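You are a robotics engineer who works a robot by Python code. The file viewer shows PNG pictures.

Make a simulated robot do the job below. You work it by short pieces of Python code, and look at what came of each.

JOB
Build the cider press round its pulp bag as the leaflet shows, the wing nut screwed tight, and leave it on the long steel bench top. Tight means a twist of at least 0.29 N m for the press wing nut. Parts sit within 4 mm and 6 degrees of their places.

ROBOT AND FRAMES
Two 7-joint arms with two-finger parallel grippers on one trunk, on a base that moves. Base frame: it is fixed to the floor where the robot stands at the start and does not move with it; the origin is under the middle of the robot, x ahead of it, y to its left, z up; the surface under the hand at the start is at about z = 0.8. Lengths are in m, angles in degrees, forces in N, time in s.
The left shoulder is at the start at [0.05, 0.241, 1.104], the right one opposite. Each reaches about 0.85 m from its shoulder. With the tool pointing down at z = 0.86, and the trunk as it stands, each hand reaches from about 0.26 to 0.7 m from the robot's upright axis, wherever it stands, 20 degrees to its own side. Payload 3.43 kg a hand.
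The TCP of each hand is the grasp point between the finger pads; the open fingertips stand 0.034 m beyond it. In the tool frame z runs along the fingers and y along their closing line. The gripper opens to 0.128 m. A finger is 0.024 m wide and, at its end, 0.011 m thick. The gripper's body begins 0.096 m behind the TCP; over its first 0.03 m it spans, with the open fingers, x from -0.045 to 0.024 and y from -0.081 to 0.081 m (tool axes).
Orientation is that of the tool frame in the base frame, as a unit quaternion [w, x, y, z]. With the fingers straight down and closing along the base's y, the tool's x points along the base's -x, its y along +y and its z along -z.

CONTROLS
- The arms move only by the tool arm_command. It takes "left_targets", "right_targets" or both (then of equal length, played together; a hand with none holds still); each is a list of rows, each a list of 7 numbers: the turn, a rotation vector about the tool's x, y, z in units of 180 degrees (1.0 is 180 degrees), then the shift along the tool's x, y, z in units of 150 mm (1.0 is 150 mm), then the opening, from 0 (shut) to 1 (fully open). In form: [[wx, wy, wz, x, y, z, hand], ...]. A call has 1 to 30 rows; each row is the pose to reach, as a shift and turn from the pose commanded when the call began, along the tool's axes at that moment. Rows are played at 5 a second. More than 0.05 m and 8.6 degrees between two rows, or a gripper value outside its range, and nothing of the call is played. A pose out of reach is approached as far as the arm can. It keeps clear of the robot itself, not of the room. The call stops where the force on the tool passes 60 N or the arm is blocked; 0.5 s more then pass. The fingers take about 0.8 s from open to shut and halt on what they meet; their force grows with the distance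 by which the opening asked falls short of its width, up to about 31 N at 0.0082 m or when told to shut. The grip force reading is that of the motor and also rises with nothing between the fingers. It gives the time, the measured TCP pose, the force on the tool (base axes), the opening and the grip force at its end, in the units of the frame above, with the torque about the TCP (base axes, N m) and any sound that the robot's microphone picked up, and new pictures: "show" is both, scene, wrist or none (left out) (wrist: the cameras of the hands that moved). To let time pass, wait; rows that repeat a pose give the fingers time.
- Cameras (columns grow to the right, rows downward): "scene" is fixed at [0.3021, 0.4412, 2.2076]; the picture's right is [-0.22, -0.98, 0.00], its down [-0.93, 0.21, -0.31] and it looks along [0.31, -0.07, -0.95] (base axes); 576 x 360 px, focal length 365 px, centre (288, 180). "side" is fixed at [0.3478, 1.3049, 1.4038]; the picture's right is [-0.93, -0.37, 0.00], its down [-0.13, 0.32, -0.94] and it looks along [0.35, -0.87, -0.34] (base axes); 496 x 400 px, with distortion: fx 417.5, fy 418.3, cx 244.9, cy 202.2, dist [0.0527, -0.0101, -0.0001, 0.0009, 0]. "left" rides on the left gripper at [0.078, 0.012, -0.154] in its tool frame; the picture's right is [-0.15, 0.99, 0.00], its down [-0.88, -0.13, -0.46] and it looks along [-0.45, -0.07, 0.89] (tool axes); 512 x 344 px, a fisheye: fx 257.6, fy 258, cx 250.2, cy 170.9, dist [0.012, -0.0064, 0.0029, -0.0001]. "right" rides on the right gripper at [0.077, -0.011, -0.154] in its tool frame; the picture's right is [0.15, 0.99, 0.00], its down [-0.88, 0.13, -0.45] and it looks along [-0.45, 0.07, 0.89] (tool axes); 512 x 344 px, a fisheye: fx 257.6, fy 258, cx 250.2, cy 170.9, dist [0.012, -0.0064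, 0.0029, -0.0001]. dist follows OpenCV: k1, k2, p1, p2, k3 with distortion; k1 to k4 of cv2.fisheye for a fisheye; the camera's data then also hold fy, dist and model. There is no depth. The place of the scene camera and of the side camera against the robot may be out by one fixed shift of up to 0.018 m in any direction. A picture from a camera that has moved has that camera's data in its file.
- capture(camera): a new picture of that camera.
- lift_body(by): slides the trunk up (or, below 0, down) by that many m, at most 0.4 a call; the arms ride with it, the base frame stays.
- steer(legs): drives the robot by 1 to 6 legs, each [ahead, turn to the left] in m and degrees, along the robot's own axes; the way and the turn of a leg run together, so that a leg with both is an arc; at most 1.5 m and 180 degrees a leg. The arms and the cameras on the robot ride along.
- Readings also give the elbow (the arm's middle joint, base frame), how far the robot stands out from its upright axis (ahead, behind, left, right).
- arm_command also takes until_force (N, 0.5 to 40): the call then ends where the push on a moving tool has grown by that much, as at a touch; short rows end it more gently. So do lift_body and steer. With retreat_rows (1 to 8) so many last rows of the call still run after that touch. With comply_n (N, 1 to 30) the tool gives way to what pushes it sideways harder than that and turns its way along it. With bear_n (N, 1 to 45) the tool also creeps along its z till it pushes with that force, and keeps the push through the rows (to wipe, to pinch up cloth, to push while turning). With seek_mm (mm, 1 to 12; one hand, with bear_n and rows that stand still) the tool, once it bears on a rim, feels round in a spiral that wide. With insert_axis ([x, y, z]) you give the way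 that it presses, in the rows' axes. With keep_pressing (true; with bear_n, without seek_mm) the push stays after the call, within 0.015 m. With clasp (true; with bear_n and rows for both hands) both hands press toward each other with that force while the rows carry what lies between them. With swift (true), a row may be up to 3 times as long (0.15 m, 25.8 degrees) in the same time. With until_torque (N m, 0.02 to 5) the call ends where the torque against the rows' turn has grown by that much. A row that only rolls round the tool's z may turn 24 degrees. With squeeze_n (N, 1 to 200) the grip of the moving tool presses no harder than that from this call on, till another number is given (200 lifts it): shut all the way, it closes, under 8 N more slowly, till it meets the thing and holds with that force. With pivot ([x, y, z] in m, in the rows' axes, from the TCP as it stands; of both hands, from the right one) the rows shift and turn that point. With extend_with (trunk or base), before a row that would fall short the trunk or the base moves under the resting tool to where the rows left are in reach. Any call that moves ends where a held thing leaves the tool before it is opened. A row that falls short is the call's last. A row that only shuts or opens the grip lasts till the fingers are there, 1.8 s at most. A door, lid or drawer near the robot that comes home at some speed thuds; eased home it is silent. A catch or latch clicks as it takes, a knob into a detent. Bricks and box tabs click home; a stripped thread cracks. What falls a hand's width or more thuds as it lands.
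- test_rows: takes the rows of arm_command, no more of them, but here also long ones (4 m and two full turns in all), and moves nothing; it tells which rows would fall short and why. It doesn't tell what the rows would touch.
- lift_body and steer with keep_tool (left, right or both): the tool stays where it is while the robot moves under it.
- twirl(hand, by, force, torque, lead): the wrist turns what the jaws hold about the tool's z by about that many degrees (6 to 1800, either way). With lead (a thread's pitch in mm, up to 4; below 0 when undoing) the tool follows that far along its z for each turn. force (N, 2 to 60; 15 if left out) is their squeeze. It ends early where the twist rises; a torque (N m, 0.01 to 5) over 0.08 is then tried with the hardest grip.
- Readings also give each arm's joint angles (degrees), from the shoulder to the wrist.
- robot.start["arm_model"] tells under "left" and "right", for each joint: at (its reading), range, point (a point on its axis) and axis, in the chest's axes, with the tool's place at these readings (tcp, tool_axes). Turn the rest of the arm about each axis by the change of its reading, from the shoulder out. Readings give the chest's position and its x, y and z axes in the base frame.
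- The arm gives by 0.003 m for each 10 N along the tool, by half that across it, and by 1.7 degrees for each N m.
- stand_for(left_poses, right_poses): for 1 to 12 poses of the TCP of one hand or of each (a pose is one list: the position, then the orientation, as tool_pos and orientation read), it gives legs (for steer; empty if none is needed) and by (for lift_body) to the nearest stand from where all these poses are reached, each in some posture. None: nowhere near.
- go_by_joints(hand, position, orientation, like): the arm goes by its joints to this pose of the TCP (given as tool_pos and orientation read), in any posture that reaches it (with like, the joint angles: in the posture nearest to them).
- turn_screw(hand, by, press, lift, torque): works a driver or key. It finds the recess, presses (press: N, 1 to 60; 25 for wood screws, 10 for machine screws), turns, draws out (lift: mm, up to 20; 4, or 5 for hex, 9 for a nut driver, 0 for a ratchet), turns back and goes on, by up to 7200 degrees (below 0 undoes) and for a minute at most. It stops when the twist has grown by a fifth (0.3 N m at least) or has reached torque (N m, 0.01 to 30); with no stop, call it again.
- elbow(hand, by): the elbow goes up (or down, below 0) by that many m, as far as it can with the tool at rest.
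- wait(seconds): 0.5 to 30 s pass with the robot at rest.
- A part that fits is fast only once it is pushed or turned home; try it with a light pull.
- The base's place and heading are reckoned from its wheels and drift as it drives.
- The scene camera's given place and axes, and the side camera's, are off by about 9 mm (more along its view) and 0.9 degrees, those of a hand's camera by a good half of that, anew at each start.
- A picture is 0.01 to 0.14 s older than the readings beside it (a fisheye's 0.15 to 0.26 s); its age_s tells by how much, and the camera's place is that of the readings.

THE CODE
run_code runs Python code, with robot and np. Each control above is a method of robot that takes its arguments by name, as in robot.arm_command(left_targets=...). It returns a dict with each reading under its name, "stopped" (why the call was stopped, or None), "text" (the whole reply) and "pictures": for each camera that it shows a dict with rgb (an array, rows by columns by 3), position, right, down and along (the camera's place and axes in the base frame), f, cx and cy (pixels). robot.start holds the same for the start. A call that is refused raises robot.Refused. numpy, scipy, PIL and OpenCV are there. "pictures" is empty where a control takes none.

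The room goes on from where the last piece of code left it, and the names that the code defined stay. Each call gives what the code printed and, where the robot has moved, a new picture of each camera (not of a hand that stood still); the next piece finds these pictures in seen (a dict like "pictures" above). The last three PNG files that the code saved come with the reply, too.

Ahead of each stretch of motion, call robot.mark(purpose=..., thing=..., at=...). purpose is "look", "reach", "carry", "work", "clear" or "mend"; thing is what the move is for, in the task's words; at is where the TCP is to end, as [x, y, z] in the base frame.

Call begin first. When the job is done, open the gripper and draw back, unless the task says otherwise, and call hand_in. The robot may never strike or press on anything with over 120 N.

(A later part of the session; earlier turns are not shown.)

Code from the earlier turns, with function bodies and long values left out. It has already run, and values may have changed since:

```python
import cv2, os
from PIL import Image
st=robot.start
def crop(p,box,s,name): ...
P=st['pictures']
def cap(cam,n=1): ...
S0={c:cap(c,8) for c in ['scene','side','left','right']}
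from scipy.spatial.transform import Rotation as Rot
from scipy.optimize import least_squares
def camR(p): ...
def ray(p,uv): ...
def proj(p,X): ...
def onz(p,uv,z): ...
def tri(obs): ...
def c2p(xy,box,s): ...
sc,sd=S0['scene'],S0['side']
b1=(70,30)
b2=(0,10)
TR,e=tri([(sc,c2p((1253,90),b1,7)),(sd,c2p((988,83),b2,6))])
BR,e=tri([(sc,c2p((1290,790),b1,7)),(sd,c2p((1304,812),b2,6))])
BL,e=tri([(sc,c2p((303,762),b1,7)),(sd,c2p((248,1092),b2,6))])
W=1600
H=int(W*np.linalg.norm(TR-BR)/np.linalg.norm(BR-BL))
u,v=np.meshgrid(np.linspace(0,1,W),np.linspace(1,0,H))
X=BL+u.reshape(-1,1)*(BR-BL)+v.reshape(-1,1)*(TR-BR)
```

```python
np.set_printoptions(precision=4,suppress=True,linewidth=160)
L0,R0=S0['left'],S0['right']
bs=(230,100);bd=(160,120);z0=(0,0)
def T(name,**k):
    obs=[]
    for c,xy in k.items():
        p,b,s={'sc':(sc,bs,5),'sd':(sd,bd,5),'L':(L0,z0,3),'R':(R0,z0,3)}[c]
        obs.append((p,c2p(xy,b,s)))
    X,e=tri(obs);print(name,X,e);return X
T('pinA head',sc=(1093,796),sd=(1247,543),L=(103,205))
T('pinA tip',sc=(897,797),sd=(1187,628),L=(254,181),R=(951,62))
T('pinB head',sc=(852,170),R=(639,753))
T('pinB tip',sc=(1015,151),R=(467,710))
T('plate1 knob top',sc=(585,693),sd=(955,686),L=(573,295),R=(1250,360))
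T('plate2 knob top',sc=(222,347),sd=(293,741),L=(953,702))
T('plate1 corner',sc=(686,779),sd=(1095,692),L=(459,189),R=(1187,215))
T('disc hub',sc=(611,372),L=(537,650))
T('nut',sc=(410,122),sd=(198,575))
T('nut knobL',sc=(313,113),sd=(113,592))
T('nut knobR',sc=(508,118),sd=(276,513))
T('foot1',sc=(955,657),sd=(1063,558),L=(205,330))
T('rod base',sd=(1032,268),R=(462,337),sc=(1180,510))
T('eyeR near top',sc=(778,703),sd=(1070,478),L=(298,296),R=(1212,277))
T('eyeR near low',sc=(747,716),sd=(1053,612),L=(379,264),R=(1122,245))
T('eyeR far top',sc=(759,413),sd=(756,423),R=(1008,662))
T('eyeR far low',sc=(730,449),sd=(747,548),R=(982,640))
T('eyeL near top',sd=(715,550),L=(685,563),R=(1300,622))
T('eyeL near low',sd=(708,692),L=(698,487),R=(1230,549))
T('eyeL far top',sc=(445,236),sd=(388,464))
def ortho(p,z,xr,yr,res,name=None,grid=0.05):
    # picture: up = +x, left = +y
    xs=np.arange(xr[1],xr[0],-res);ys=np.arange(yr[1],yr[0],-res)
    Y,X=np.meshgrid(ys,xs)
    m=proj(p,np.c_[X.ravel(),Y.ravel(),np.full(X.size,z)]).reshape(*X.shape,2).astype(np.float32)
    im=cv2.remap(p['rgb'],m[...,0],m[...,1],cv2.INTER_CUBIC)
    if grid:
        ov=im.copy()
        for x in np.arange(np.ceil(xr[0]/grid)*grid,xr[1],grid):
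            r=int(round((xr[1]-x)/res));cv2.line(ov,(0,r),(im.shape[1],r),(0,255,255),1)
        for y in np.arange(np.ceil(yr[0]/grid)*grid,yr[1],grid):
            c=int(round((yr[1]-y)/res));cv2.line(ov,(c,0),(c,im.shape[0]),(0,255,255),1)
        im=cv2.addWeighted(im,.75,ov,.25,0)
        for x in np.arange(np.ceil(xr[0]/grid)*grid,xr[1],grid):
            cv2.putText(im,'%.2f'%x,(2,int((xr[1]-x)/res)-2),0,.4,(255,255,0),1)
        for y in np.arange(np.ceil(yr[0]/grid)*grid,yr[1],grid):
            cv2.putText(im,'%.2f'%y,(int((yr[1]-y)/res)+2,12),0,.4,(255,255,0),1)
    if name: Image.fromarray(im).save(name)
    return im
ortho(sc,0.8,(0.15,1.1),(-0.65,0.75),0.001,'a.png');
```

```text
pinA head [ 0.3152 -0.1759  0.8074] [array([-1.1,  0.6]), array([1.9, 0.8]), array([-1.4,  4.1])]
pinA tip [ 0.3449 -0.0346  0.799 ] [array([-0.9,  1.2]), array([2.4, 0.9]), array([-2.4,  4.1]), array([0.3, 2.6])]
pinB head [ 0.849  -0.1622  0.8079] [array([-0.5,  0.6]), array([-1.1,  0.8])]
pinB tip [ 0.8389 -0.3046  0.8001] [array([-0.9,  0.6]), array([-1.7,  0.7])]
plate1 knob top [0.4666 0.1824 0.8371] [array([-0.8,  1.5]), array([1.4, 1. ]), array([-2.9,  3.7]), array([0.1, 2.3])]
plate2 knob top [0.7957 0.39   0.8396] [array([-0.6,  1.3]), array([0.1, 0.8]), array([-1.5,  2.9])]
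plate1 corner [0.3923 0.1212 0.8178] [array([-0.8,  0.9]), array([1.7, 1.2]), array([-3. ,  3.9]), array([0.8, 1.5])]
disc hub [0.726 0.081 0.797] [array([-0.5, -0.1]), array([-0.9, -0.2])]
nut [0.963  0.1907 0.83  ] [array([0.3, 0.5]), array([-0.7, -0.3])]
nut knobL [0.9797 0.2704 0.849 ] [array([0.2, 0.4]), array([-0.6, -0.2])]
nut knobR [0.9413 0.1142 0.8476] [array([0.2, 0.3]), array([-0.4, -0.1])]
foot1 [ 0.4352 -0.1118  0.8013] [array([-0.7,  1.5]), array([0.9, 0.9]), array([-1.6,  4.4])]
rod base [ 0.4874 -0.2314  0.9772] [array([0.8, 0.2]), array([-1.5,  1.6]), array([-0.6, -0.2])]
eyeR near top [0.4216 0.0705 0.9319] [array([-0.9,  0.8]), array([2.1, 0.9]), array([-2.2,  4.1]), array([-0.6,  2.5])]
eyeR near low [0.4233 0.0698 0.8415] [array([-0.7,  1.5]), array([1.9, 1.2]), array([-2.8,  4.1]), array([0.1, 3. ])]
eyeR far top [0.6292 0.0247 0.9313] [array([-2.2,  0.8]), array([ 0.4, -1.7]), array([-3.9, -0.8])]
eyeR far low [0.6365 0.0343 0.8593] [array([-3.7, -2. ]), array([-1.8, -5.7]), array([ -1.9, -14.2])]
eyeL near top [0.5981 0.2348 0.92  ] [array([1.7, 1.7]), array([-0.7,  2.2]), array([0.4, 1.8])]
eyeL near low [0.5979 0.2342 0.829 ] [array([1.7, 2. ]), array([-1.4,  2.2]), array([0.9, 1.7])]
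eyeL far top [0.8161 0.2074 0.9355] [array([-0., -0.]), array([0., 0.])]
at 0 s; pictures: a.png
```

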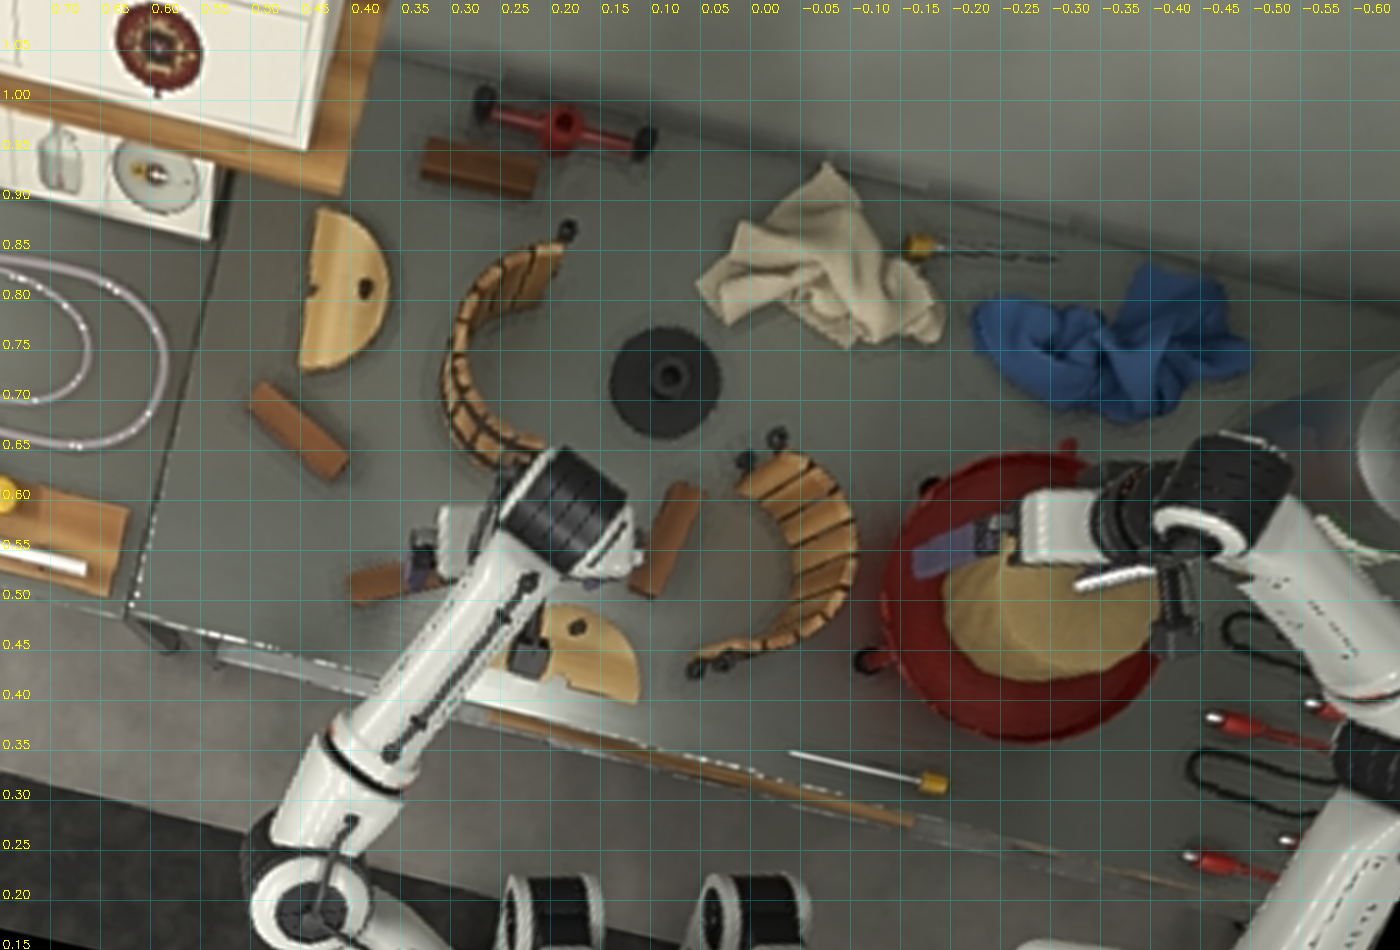

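```python
crop(sd,(250,170,496,400),5,'a.png')
crop(sc,(200,220,576,360),4,'b.png')
def Rq(q): return Rot.from_quat([q[1],q[2],q[3],q[0]]).as_matrix()
def qR(R):
    q=Rot.from_matrix(R).as_quat(); return [float(q[3]),float(q[0]),float(q[1]),float(q[2])]
RD=np.array([[-1,0,0],[0,1,0],[0,0,-1.]])
def Rz(a): return Rot.from_euler('z',a,degrees=True).as_matrix()
def Ry(a): return Rot.from_euler('y',a,degrees=True).as_matrix()
def Rx(a): return Rot.from_euler('x',a,degrees=True).as_matrix()
def down(yaw,tilt=0): # tilt>0: fingers lean forward (along the yawed x)
    return Rz(yaw)@Ry(-tilt)@RD
for nm,p,R in [('nut0',(0.963,0.19,0.835),down(-14,0)),('nut30',(0.963,0.19,0.835),down(-14,30)),('nut45',(0.963,0.19,0.835),down(-14,45)),('blk',(0.92,0.27,0.835),down(75,0)),('plate2',(0.796,0.39,0.85),down(0,0)),('pinB',(0.85,-0.16,0.835),down(0,45))]:
    r=robot.stand_for(left_poses=[list(p)+qR(R)])
    print(nm,{k:v for k,v in r.items() if k!='pictures'})
```

```text
nut0 {'stopped': None, 'text': 'legs: [[0.0, -26.6], [1.3416, 0.0], [0.0, 56.6]]\nby: 0.0', 'legs': [[0.0, -26.6], [1.3416, 0.0], [0.0, 56.6]], 'by': 0.0}
nut30 {'stopped': None, 'text': 'legs: [[0.0, 71.6], [0.2372, 0.0], [0.0, -131.6]]\nby: 0.0', 'legs': [[0.0, 71.6], [0.2372, 0.0], [0.0, -131.6]], 'by': 0.0}
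nut45 {'stopped': None, 'text': 'legs: [[0.0, 71.6], [0.2372, 0.0], [0.0, -131.6]]\nby: -0.1', 'legs': [[0.0, 71.6], [0.2372, 0.0], [0.0, -131.6]], 'by': -0.1}
blk {'stopped': None, 'text': 'legs: [[0.0, 74.1], [0.546, 0.0], [0.0, -164.1]]\nby: 0.0', 'legs': [[0.0, 74.1], [0.546, 0.0], [0.0, -164.1]], 'by': 0.0}
plate2 {'stopped': None, 'text': 'legs: [[0.0, 71.6], [0.2372, 0.0], [0.0, -131.6]]\nby: 0.0', 'legs': [[0.0, 71.6], [0.2372, 0.0], [0.0, -131.6]], 'by': 0.0}
pinB {'stopped': None, 'text': 'legs: [[0.0, -90.0], [0.075, 0.0], [0.0, 30.0]]\nby: 0.0', 'legs': [[0.0, -90.0], [0.075, 0.0], [0.0, 30.0]], 'by': 0.0}
at 0 s; pictures: scene, side, a.png, b.png
```

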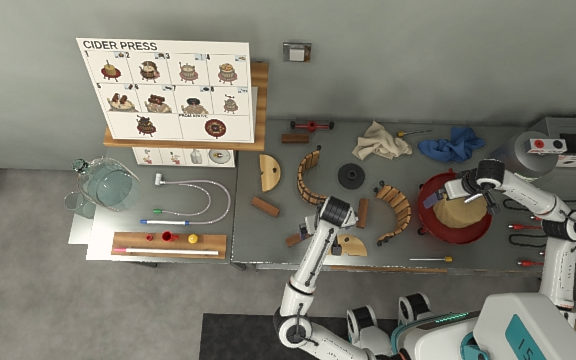

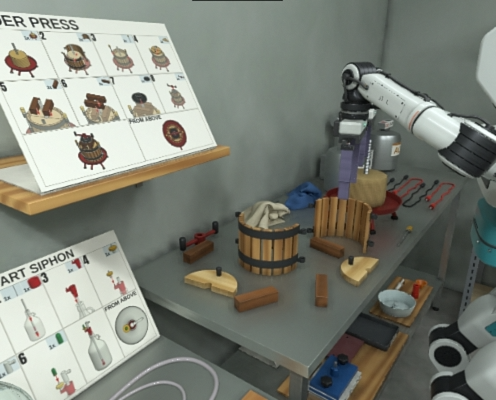

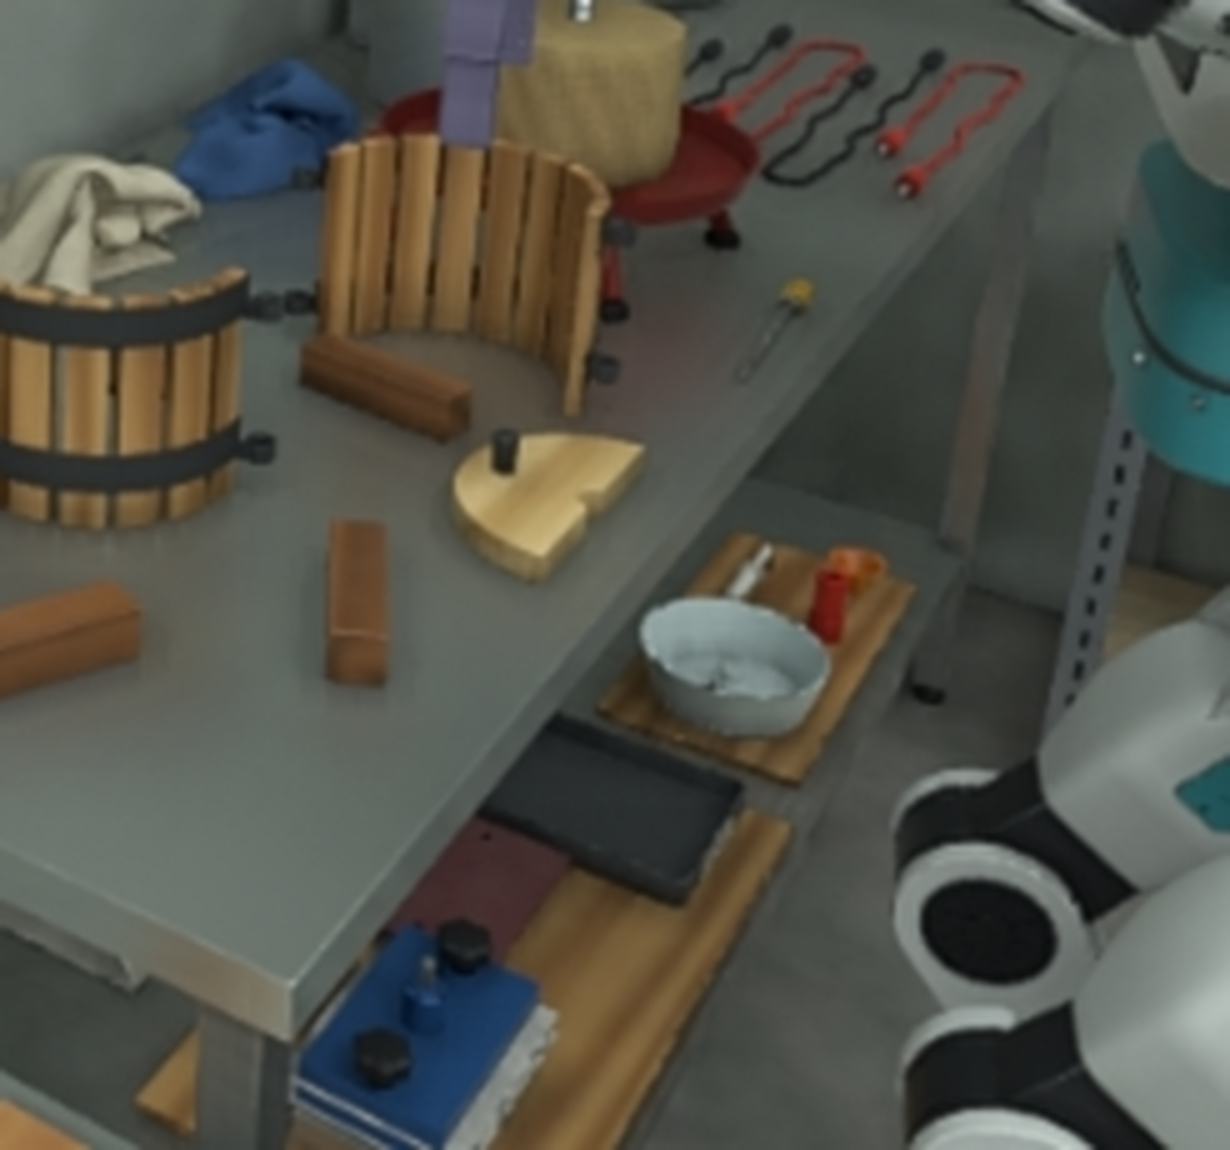

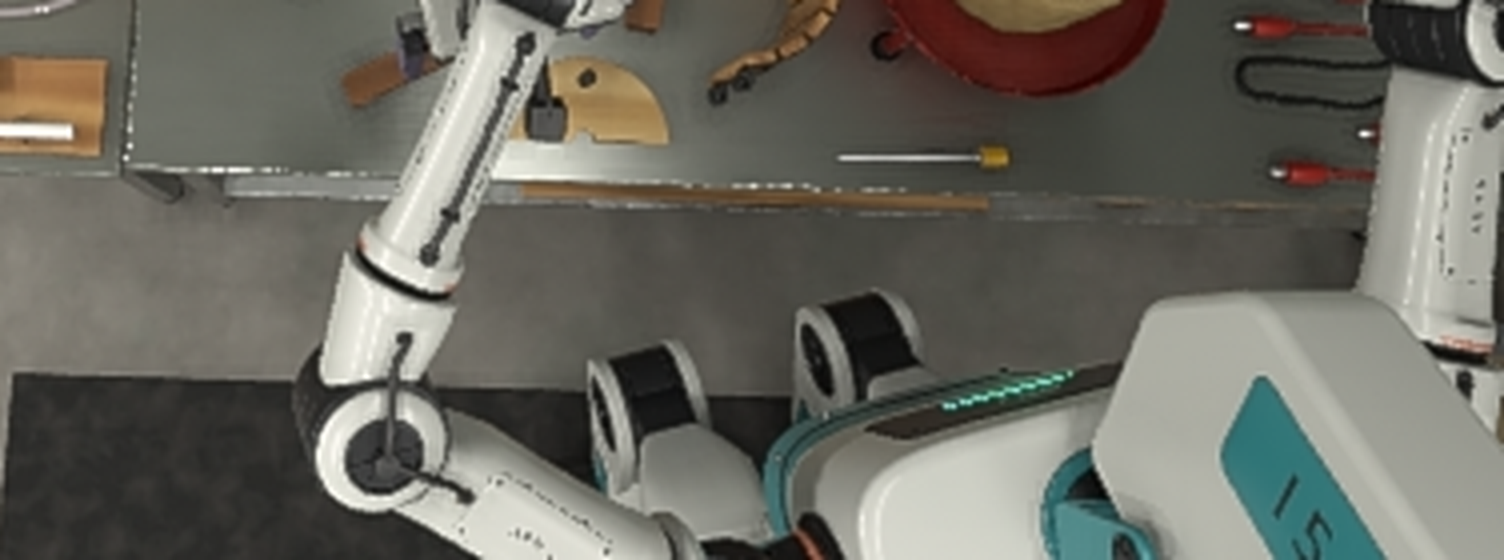

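```python
def zoom(p,box,s,name=None,marks=None,step=10,gamma=1.0):
    a=p['rgb']; x0,y0,x1,y1=[int(v) for v in box]
    Wd,Hd=(x1-x0)*s,(y1-y0)*s
    u,v=np.meshgrid((np.arange(Wd)+.5)/s-.5+x0,(np.arange(Hd)+.5)/s-.5+y0)
    im=cv2.remap(a,u.astype(np.float32),v.astype(np.float32),cv2.INTER_CUBIC)
    if gamma!=1: im=(255*(im/255.)**gamma).astype(np.uint8)
    im=np.ascontiguousarray(im)
    f=lambda q:((q[0]-x0+.5)*s-.5,(q[1]-y0+.5)*s-.5)
    if marks is not None:
        for q in marks:
            if not np.all(np.isfinite(q)) or np.abs(q).max()>3000: continue
            c=f(q); cv2.circle(im,(int(round(c[0])),int(round(c[1]))),1,(0,255,0),-1)
    if name: Image.fromarray(im).save(name)
    return im
def fingerpts(w):
    P=[]
    for sg in(-1,1):
        for x in(-.012,.012):
            for z in np.linspace(-.04,.034,20): P.append((x,sg*w/2,z))
        for x in np.linspace(-.012,.012,8):
            P.append((x,sg*w/2,.034));P.append((x,sg*(w/2+.011),.034))
        for y in np.linspace(0,.011,5): P.append((.012,sg*(w/2+y),.034))
    return np.array(P)
for c,n in(('left','a.png'),('right','b.png')):
    Rt=Rq(st[c+'_orientation']);t=np.array(st[c+'_tool_pos'])
    p=S0[c]
    print(c,(np.array(p['position'])-t)@Rt,camR(p)@Rt)
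    zoom(p,(110,110,420,260),5,n,proj(p,fingerpts(.128)@Rt.T+t),gamma=.7)
T('rod top',sd=(1052,100),R=(280,487))
T('shelf corner',sc=(170,252),sd=(345,135))
print(onz(sd,c2p((1173,490),bd,5),0.805),onz(sc,c2p((958,430),bs,5),0.805),onz(sc,c2p((1103,350),bs,5),0.82))
```

```text
left [ 0.0775  0.0118 -0.1533] [[-0.1472  0.9891  0.0012]
 [-0.8804 -0.1304 -0.456 ]
 [-0.4509 -0.0682  0.89  ]]
right [ 0.0772 -0.0117 -0.1554] [[ 0.1465  0.9892  0.0011]
 [-0.8809  0.131  -0.4549]
 [-0.4501  0.0657  0.8906]]
rod top [ 0.4878 -0.2309  1.1007] [array([0.3, 0.2]), array([-0.3,  1.6])]
shelf corner [0.7433 0.4194 1.1882] [array([-0.5, -0.9]), array([1.2, 0.5])]
[[ 0.3759 -0.2716  0.805 ]] [[ 0.614  -0.1779  0.805 ]] [[ 0.6494 -0.3079  0.82  ]]
at 0 s; pictures: a.png, b.png
```

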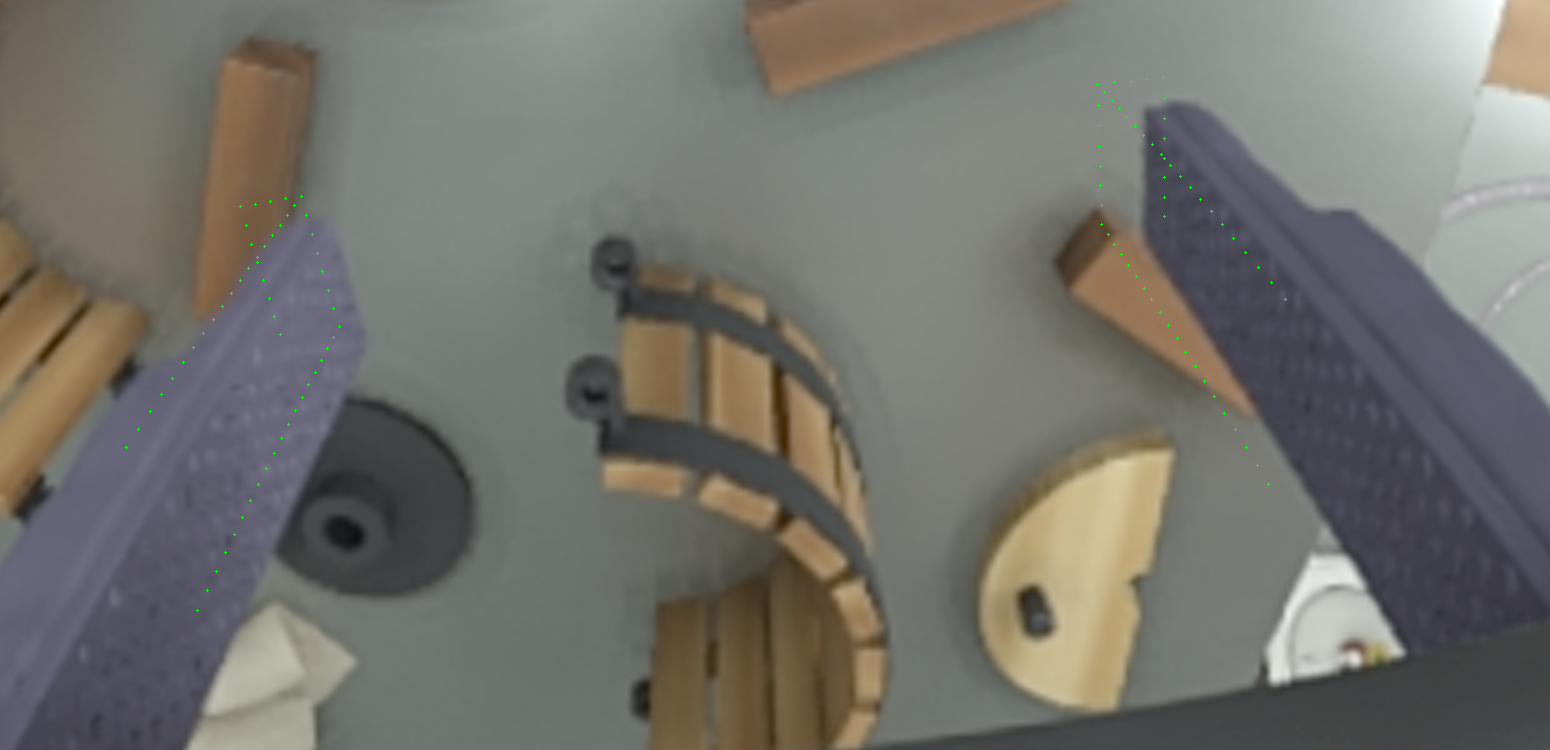

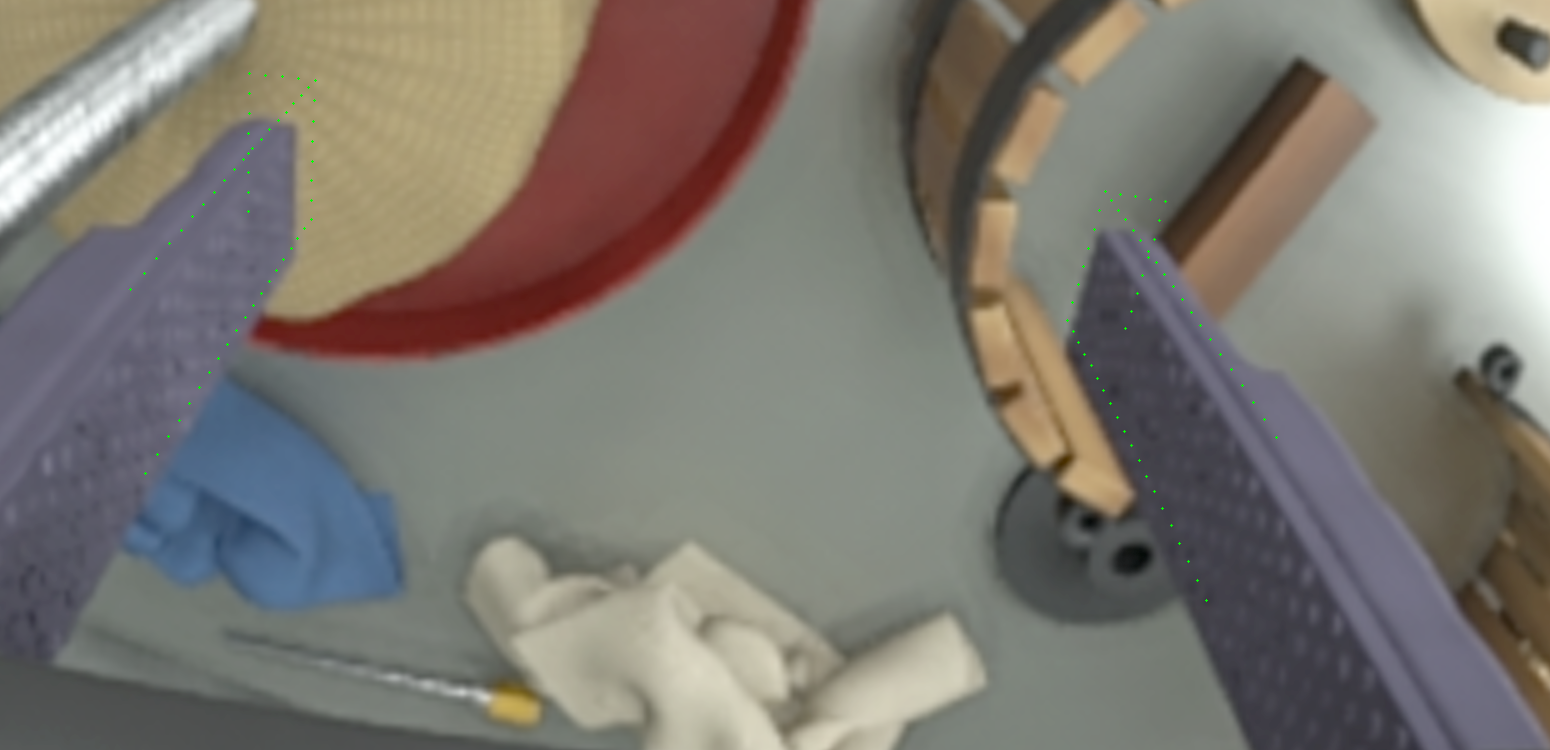

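```python
def fixcam(p,d,O=None):
    # d: 3 shift (camera axes), 3 rotation vector (camera axes); O: base correction x,y,yaw(rad)
    R=camR(p).T; pos=np.array(p['position'])+R@d[:3]; R=R@Rot.from_rotvec(d[3:6]).as_matrix()
    if O is not None:
        Z=Rz(np.degrees(O[2])); pos=Z@pos+np.array([O[0],O[1],0]); R=Z@R
    q=dict(p); q.update(position=pos,right=R[:,0],down=R[:,1],along=R[:,2]); return q
def tiles(items,s,half,name,gamma=.8,cols=5):
    ims=[]
    for lab,p,uv in items:
        c=np.round(uv).astype(int)
        im=zoom(p,(c[0]-half,c[1]-half,c[0]+half+1,c[1]+half+1),s,gamma=gamma)
        q=((np.array(uv)-(c-half)+.5)*s-.5).round().astype(int)
        cv2.drawMarker(im,(int(q[0]),int(q[1])),(0,255,0),cv2.MARKER_CROSS,9,1)
        cv2.putText(im,lab,(2,12),0,.42,(255,255,0),1); cv2.rectangle(im,(0,0),im.shape[1::-1],(0,0,0),1)
        ims.append(im)
    while len(ims)%cols: ims.append(np.zeros_like(ims[0]))
    Image.fromarray(np.vstack([np.hstack(ims[i:i+cols]) for i in range(0,len(ims),cols)])).save(name)
fb=(110,110)
FT={'left':[((.012,-.064,.034),c2p((328,218),fb,5)),((-.012,-.064,.034),c2p((367,346),fb,5)),((.012,.064,.034),c2p((1145,108),fb,5)),((-.012,.064,.034),c2p((1145,240),fb,5))],
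    'right':[((.012,-.064,.034),c2p((295,123),fb,5)),((-.012,-.064,.034),c2p((296,254),fb,5)),((.012,.064,.034),c2p((1101,232),fb,5)),((-.012,.064,.034),c2p((1067,343),fb,5))]}
tiles([(c+str(X),S0[c],uv) for c in FT for X,uv in FT[c]],12,14,'a.png',gamma=.6,cols=4)
zoom(L0,(0,30,260,230),6,'b.png',gamma=.8);zoom(R0,(260,50,512,250),6,'c.png',gamma=.8);
```

```text
at 0 s; pictures: a.png, b.png, c.png
```

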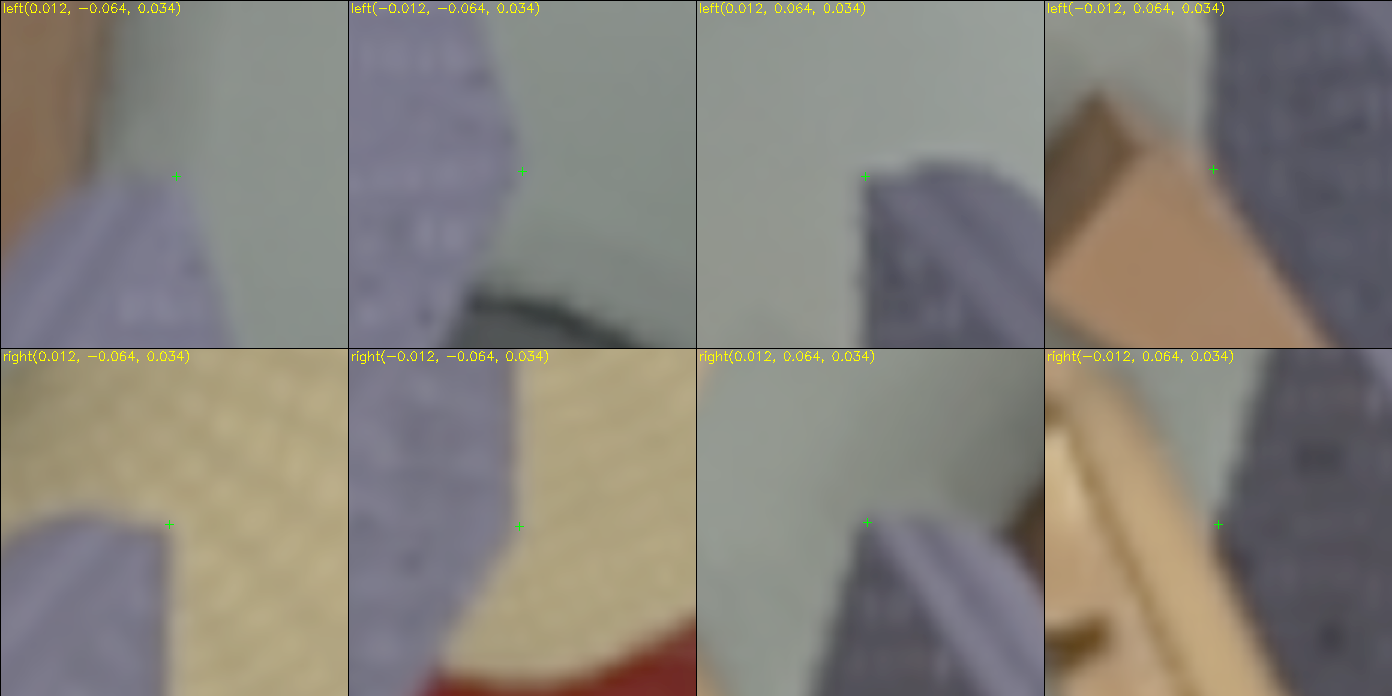

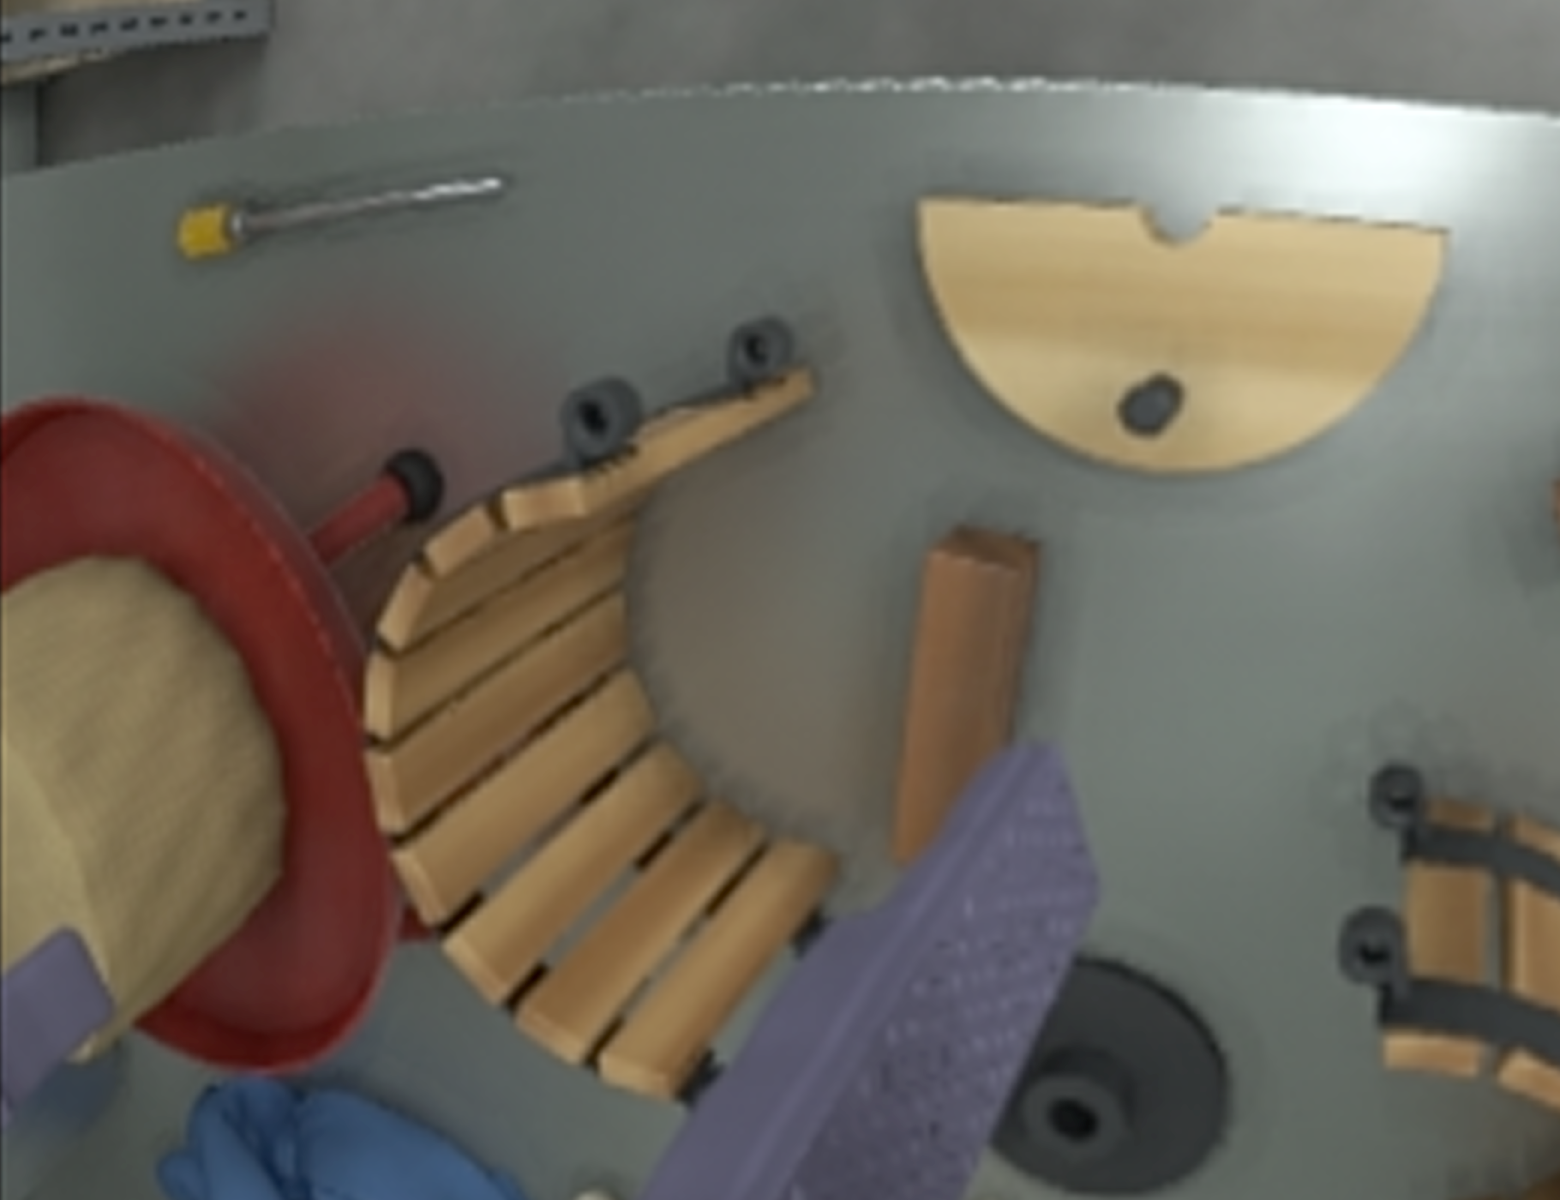

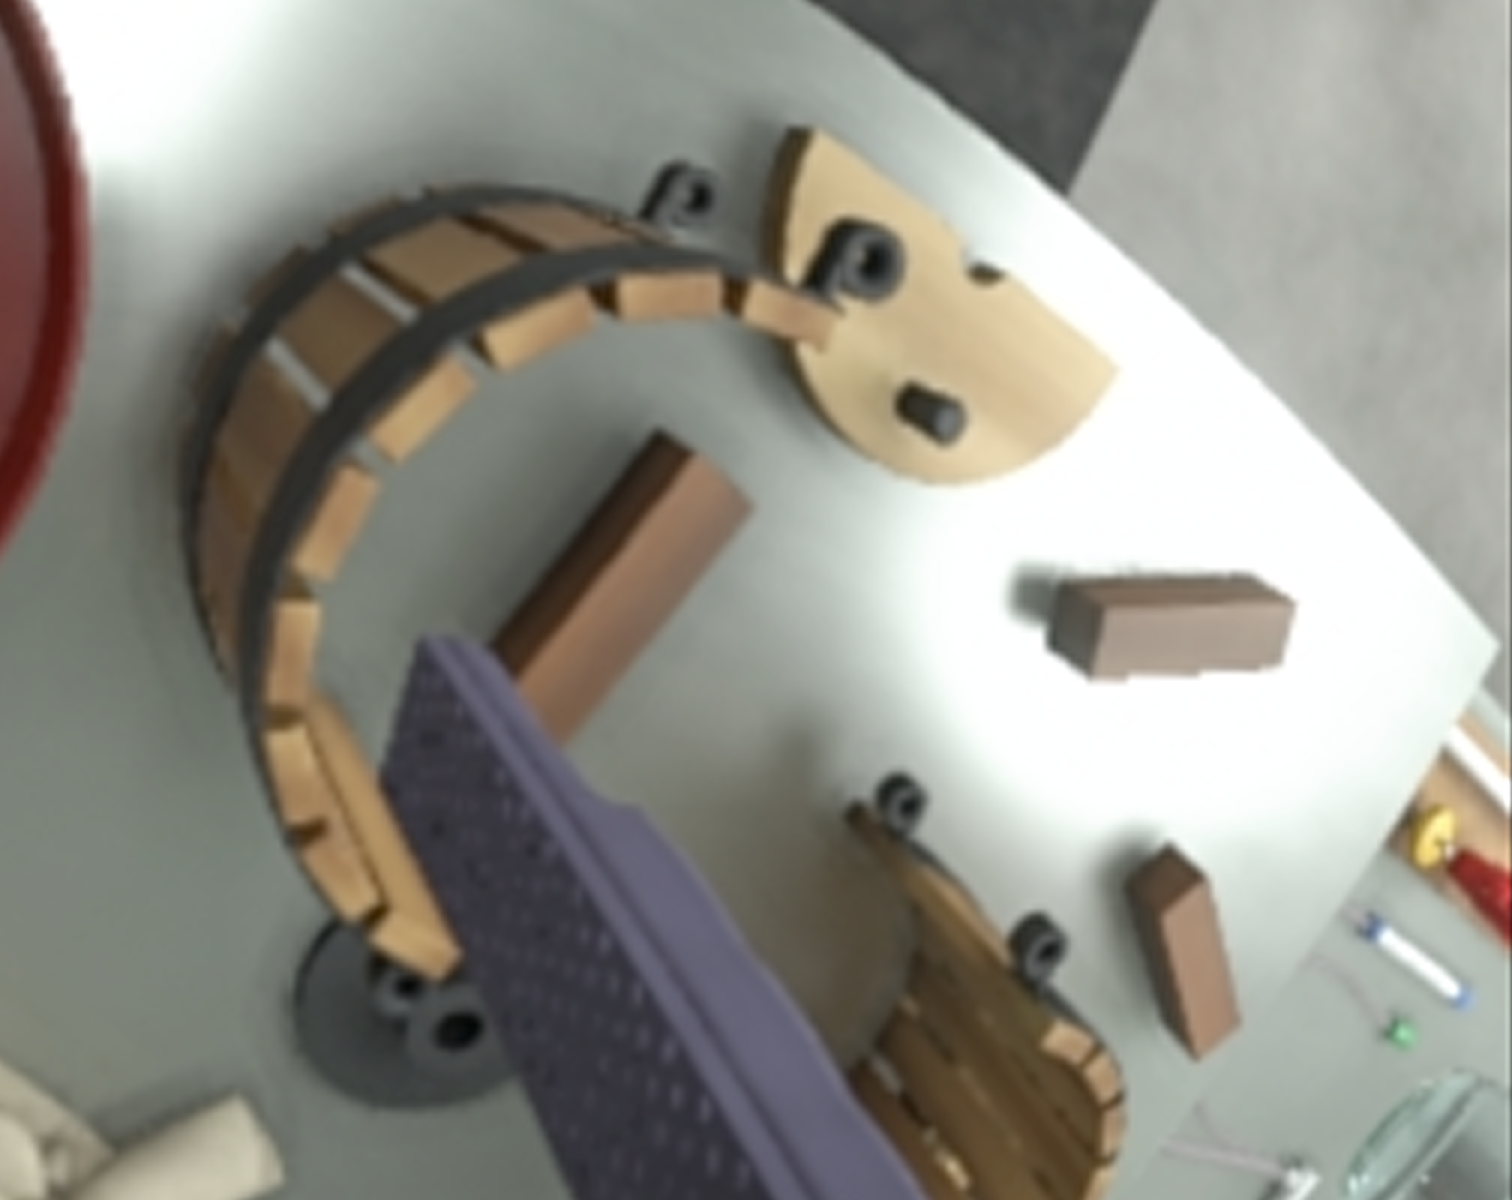

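```python
PICS={'sc':dict(p=sc,cam='scene',stand=None),'sd':dict(p=sd,cam='side',stand=None),'L0':dict(p=L0,cam='left',stand=0),'R0':dict(p=R0,cam='right',stand=0)}
OBS={}
VIEW={'sc':('sc',bs,5),'sd':('sd',bd,5),'L':('L0',z0,3),'R':('R0',z0,3),'L6':('L0',(0,30),6),'R6':('R0',(260,50),6),'sc7':('sc',b1,7),'sd6':('sd',b2,6),'sd5':('sd',(250,170),5),'sc4':('sc',(200,220),4),'L5':('L0',fb,5),'R5':('R0',fb,5)}
def ob(name,**k):
    for c,xy in k.items():
        pn,b,s=VIEW[c]; OBS.setdefault(name,{})[pn]=c2p(xy,b,s)
ob('pinA_head',sc=(1093,796),sd=(1247,543),L6=(205,232))
ob('pinA_tip',sc=(895,797),sd=(1186,630),L6=(512,183),R=(952,62))
ob('pinB_head',sc=(852,170),R5=(514,705))
ob('pinB_tip',sc=(1016,151),R5=(222,633))
ob('p1_knob',sc=(586,692),sd=(955,686),L6=(1143,412),R6=(948,424))
ob('p2_knob',sc=(222,346),sd=(293,741),L5=(1040,623))
ob('p1_cA',sc=(686,779),sd=(1097,692),L6=(917,199),R6=(815,129))
ob('p1_cB',sd=(990,808),L6=(1450,232),R6=(1120,370))
ob('p2_cA',sc=(168,460),sd=(372,868),L5=(1174,451))
ob('p2_cB',sc=(146,272),sd=(122,790))
ob('disc_hub',sc=(611,372),L6=(1070,1118))
ob('nut',sc=(410,122),sd=(198,575))
ob('nut_kL',sc=(313,113),sd=(113,592))
ob('nut_kR',sc=(508,118),sd=(276,513))
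ob('rod_top',sd=(1052,100),R=(280,487))
ob('eR_nt',sc=(778,703),sd=(1070,478),L6=(593,418),R6=(873,264))
ob('eR_nl',sc=(747,716),sd=(1053,612),L6=(757,351),R6=(692,196))
ob('eR_ft',sc=(759,413),sd=(756,423),R6=(452,1034))
ob('eR_fl',sc=(730,449),sd=(747,548),R6=(405,990))
ob('eL_nt',sd=(715,550),L6=(1371,951),R6=(1043,948))
ob('eL_nl',sd=(708,692),L6=(1397,800),R6=(903,804))
ob('eL_ft',sc=(445,236),sd=(388,464))
ob('b2_a',L=(793,388),R6=(1093,680),sd=(783,770),)
ob('b2_b',L=(973,326),R6=(1282,663),sd=(781,881),sc=(275,700))
ob('b2_c',L=(779,345),R6=(1107,603),sd=(835,772))
ob('b2_d',L=(961,283),R6=(1298,602),sd=(838,884),sc=(290,732))
ob('b1_a',L6=(930,548),R6=(693,453),sc=(672,637))
ob('b1_b',L6=(1015,566),R6=(755,508),sc=(638,634))
ob('bench_c',sc4=(127,166),sd5=(296,988),R6=(1500,645))
ob('lf_TR',sc7=(1253,90),sd6=(988,83));ob('lf_BR',sc7=(1290,790),sd6=(1304,812));ob('lf_BL',sc7=(303,762),sd6=(248,1092))
# camera pose in the tool frame (nominal)
def toolcam(c):
    sg=1 if c=='left' else -1
    Rt=Rq(st[c+'_orientation']);p=S0[c]
    q=dict(p);M=camR(p)@Rt
    q.update(position=np.array([0.0775,0.0115*sg,-0.154]),right=M[0],down=M[1],along=M[2]);return q
TC={c:toolcam(c) for c in('left','right')}
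CAL={c:np.zeros(6) for c in('scene','side','left','right')}; STAND={0:np.zeros(3)}; PTS={}
FOBS=[(c,np.array(X),uv) for c in FT for X,uv in FT[c]]
def cpic(n):
    e=PICS[n]; return fixcam(e['p'],CAL[e['cam']]+e.get('d',0),None if e['stand'] is None else STAND[e['stand']])
def BA(verbose=True,extra=None):
    names=[n for n in OBS if len(OBS[n])>1]; cams=list(CAL); stands=[s for s in STAND if s!=0]
    hp=[n for n in PICS if PICS[n]['stand'] is not None]
    X0=np.array([tri([(cpic(pn),uv) for pn,uv in OBS[n].items()])[0] for n in names])
    bypic={pn:[(i,OBS[n][pn]) for i,n in enumerate(names) if pn in OBS[n]] for pn in PICS}
    x0=np.r_[np.concatenate([CAL[c] for c in cams]),np.zeros(2),np.concatenate([STAND[s] for s in stands]+[np.zeros(0)]),np.zeros(6*len(hp)),X0.ravel()]
    def unpack(x):
        for i,c in enumerate(cams): CAL[c]=x[6*i:6*i+6].copy()
        k=26
        for s in stands: STAND[s]=x[k:k+3].copy();k+=3
        for n in hp: PICS[n]['d']=x[k:k+6].copy();k+=6
        return x[24:26],x[k:].reshape(-1,3)
    def res(x):
        f,X=unpack(x);r=[]
        for pn,l in bypic.items():
            if l: 
                e=((proj(cpic(pn),X[[i for i,_ in l]])-np.array([u for _,u in l]))/.4).ravel()
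                r.append(e/(1+e*e/4)**.25)
        for c,Xf,uv in FOBS:
            Y=Xf+np.array([np.sign(Xf[0])*f[0],0,f[1]])
            r.append((proj(fixcam(TC[c],CAL[c]),Y)[0]-uv)/.4)
        for c in cams: r.append(CAL[c]/(np.array([.012]*3+[.012]*3) if c in('scene','side') else np.array([.003,.003,.005]+[.007]*3)))
        r.append(f/np.array([.001,.0015]))
        for n in hp: r.append(PICS[n]['d']/np.array([.0004]*3+[.0012]*3))
        for s in stands: r.append(STAND[s]/np.array([.03,.03,.05]))
        if extra: r.append(extra(dict(zip(names,X))))
        return np.concatenate(r)
    o=least_squares(res,x0,x_scale=.001); f,X=unpack(o.x); PTS.update(zip(names,X))
    cov=np.linalg.inv(o.jac.T@o.jac); sg=np.sqrt(np.diag(cov))
    if verbose:
        print('cost',o.cost,'n',len(o.fun),'finger',f)
        for i,c in enumerate(cams): print(c,CAL[c],sg[6*i:6*i+6])
        print(STAND)
        for n in names: print(n,PTS[n],{pn:list(np.round(proj(cpic(pn),PTS[n])[0]-uv,1).tolist()) for pn,uv in OBS[n].items()})
        for c,Xf,uv in FOBS: print(c,np.round(proj(fixcam(TC[c],CAL[c]),Xf+np.array([np.sign(Xf[0])*f[0],0,f[1]]))[0]-uv,1),end=' ')
def ex(P):
    r=[]
    for a,b in(('eR_nt','eR_nl'),('eR_ft','eR_fl'),('eL_nt','eL_nl')): r+=list((P[a]-P[b])[:2]/.0007)
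    for g in(['p1_knob','p2_knob'],['p1_cA','p1_cB','p2_cA','p2_cB'],['pinA_head','pinB_head'],['nut_kL','nut_kR'],['b2_a','b2_b','b2_c','b2_d','b1_a','b1_b'],['lf_BR','lf_BL']):
        z=np.array([P[n][2] for n in g]); r+=list((z-z.mean())/.0007)
    return np.array(r)
BA(extra=ex)
```

```text
cost 152.90061787285183 n 260 finger [-0.0009 -0.0014]
scene [-0.0005 -0.0077  0.0066 -0.0117  0.0011  0.0039] [0.0049 0.0053 0.0039 0.0038 0.0035 0.0024]
side [-0.0015  0.0015 -0.0085  0.001   0.0075  0.0028] [0.0035 0.0041 0.0045 0.0033 0.0027 0.0025]
left [-0.0038 -0.0042  0.0036 -0.0055 -0.0088 -0.0032] [0.0008 0.001  0.0013 0.0038 0.0034 0.0018]
right [ 0.0013 -0.0045  0.0013 -0.     -0.0003  0.0082] [0.0006 0.0009 0.0013 0.0034 0.0026 0.0018]
{0: array([0., 0., 0.])}
pinA_head [ 0.308  -0.176   0.8083] {'sc': [0.0, -0.2], 'sd': [-0.0, 0.1], 'L0': [-0.0, -0.1]}
pinA_tip [ 0.3389 -0.033   0.7988] {'sc': [-0.1, 0.3], 'sd': [0.5, 0.2], 'L0': [-0.4, -0.0], 'R0': [-0.0, 0.8]}
pinB_head [ 0.8373 -0.1609  0.8082] {'sc': [0.2, 0.0], 'R0': [0.1, 0.1]}
pinB_tip [ 0.8258 -0.3027  0.8007] {'sc': [-0.2, 0.1], 'R0': [-0.1, 0.0]}
p1_knob [0.4607 0.1814 0.8389] {'sc': [-0.2, 0.9], 'sd': [0.1, -0.2], 'L0': [0.2, 0.1], 'R0': [-0.3, -0.0]}
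p2_knob [0.7906 0.3858 0.8386] {'sc': [0.3, 0.2], 'sd': [0.2, 0.3], 'L0': [0.2, 1.4]}
p1_cA [0.3868 0.1202 0.8162] {'sc': [0.0, 0.0], 'sd': [-0.6, 0.8], 'L0': [0.0, 0.1], 'R0': [-0.1, -0.4]}
p1_cB [0.4277 0.272  0.8151] {'sd': [0.0, -0.2], 'L0': [-0.1, 0.2], 'R0': [0.6, -0.1]}
p2_cA [0.7174 0.4497 0.8155] {'sc': [-0.6, -0.2], 'sd': [-0.2, -0.8], 'L0': [-0.1, -0.8]}
p2_cB [0.8747 0.4319 0.8158] {'sc': [0.3, 0.3], 'sd': [-0.2, 0.0]}
disc_hub [0.7057 0.0868 0.8238] {'sc': [0.5, 0.1], 'L0': [0.2, 0.1]}
nut [0.9508 0.193  0.832 ] {'sc': [0.1, 0.1], 'sd': [-0.1, -0.0]}
nut_kL [0.9686 0.2719 0.8504] {'sc': [0.0, -0.0], 'sd': [0.0, 0.0]}
nut_kR [0.9286 0.1176 0.8503] {'sc': [-0.0, 0.0], 'sd': [0.0, -0.0]}
rod_top [ 0.4771 -0.2239  1.1053] {'sd': [-0.7, -0.4], 'R0': [0.0, -0.1]}
eR_nt [0.4167 0.0711 0.9344] {'sc': [-0.2, -0.1], 'sd': [0.0, -0.2], 'L0': [-0.0, 0.2], 'R0': [-0.2, -0.1]}
eR_nl [0.4171 0.0707 0.8436] {'sc': [-0.2, 0.7], 'sd': [0.3, 0.2], 'L0': [-0.2, -0.1], 'R0': [0.1, 0.3]}
eR_ft [0.6231 0.0274 0.9365] {'sc': [-1.9, -0.4], 'sd': [-1.1, -2.9], 'R0': [0.3, -0.6]}
eR_fl [0.6232 0.0281 0.8821] {'sc': [0.3, -3.3], 'sd': [-0.2, -12.5], 'R0': [-0.2, -13.0]}
eL_nt [0.5928 0.2299 0.9209] {'sd': [0.9, 0.6], 'L0': [-0.0, 0.2], 'R0': [-0.1, 0.4]}
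eL_nl [0.5931 0.2298 0.8306] {'sd': [0.7, 0.4], 'L0': [-0.1, 0.1], 'R0': [0.2, 0.1]}
eL_ft [0.806  0.2095 0.9372] {'sc': [-0.1, -0.2], 'sd': [0.2, 0.1]}
b2_a [0.5361 0.2964 0.828 ] {'L0': [0.2, -0.4], 'R0': [-0.8, 0.2], 'sd': [0.0, -0.2]}
b2_b [0.5121 0.4055 0.8275] {'L0': [0.2, 0.0], 'R0': [0.0, 0.2], 'sd': [0.5, 0.0], 'sc': [0.4, -0.3]}
b2_c [0.5089 0.2912 0.8281] {'L0': [-0.2, -0.5], 'R0': [-0.1, 1.1], 'sd': [-0.1, 0.4]}
b2_d [0.486  0.3996 0.8279] {'L0': [0.1, 0.1], 'R0': [0.2, -0.1], 'sd': [0.0, 0.2], 'sc': [0.5, -0.2]}
b1_a [0.4903 0.102  0.8274] {'L0': [-0.1, 0.1], 'R0': [0.3, 0.0], 'sc': [0.2, 0.0]}
b1_b [0.5011 0.128  0.8278] {'L0': [-0.1, 0.3], 'R0': [0.1, -0.9], 'sc': [-0.3, -0.6]}
bench_c [0.48   0.621  0.7962] {'sc': [-0.1, 0.5], 'sd': [-0.5, -0.2], 'R0': [-0.1, -0.6]}
lf_TR [0.9047 0.4022 1.4595] {'sc': [-0.0, -0.0], 'sd': [0.0, 0.0]}
lf_BR [0.7602 0.4415 1.1972] {'sc': [0.1, 0.1], 'sd': [-0.1, 0.0]}
lf_BL [0.8681 0.8517 1.1971] {'sc': [-0.1, -0.1], 'sd': [0.1, 0.0]}
left [0.3 0.2] left [-0.3 -1. ] left [-0.1  0.3] left [0.1 0.1] right [0.2 0.1] right [-0.3 -0.2] right [ 0.1 -0.8] right [-0.1  1.2]
at 0 s; pictures: none, as the robot has not moved
```

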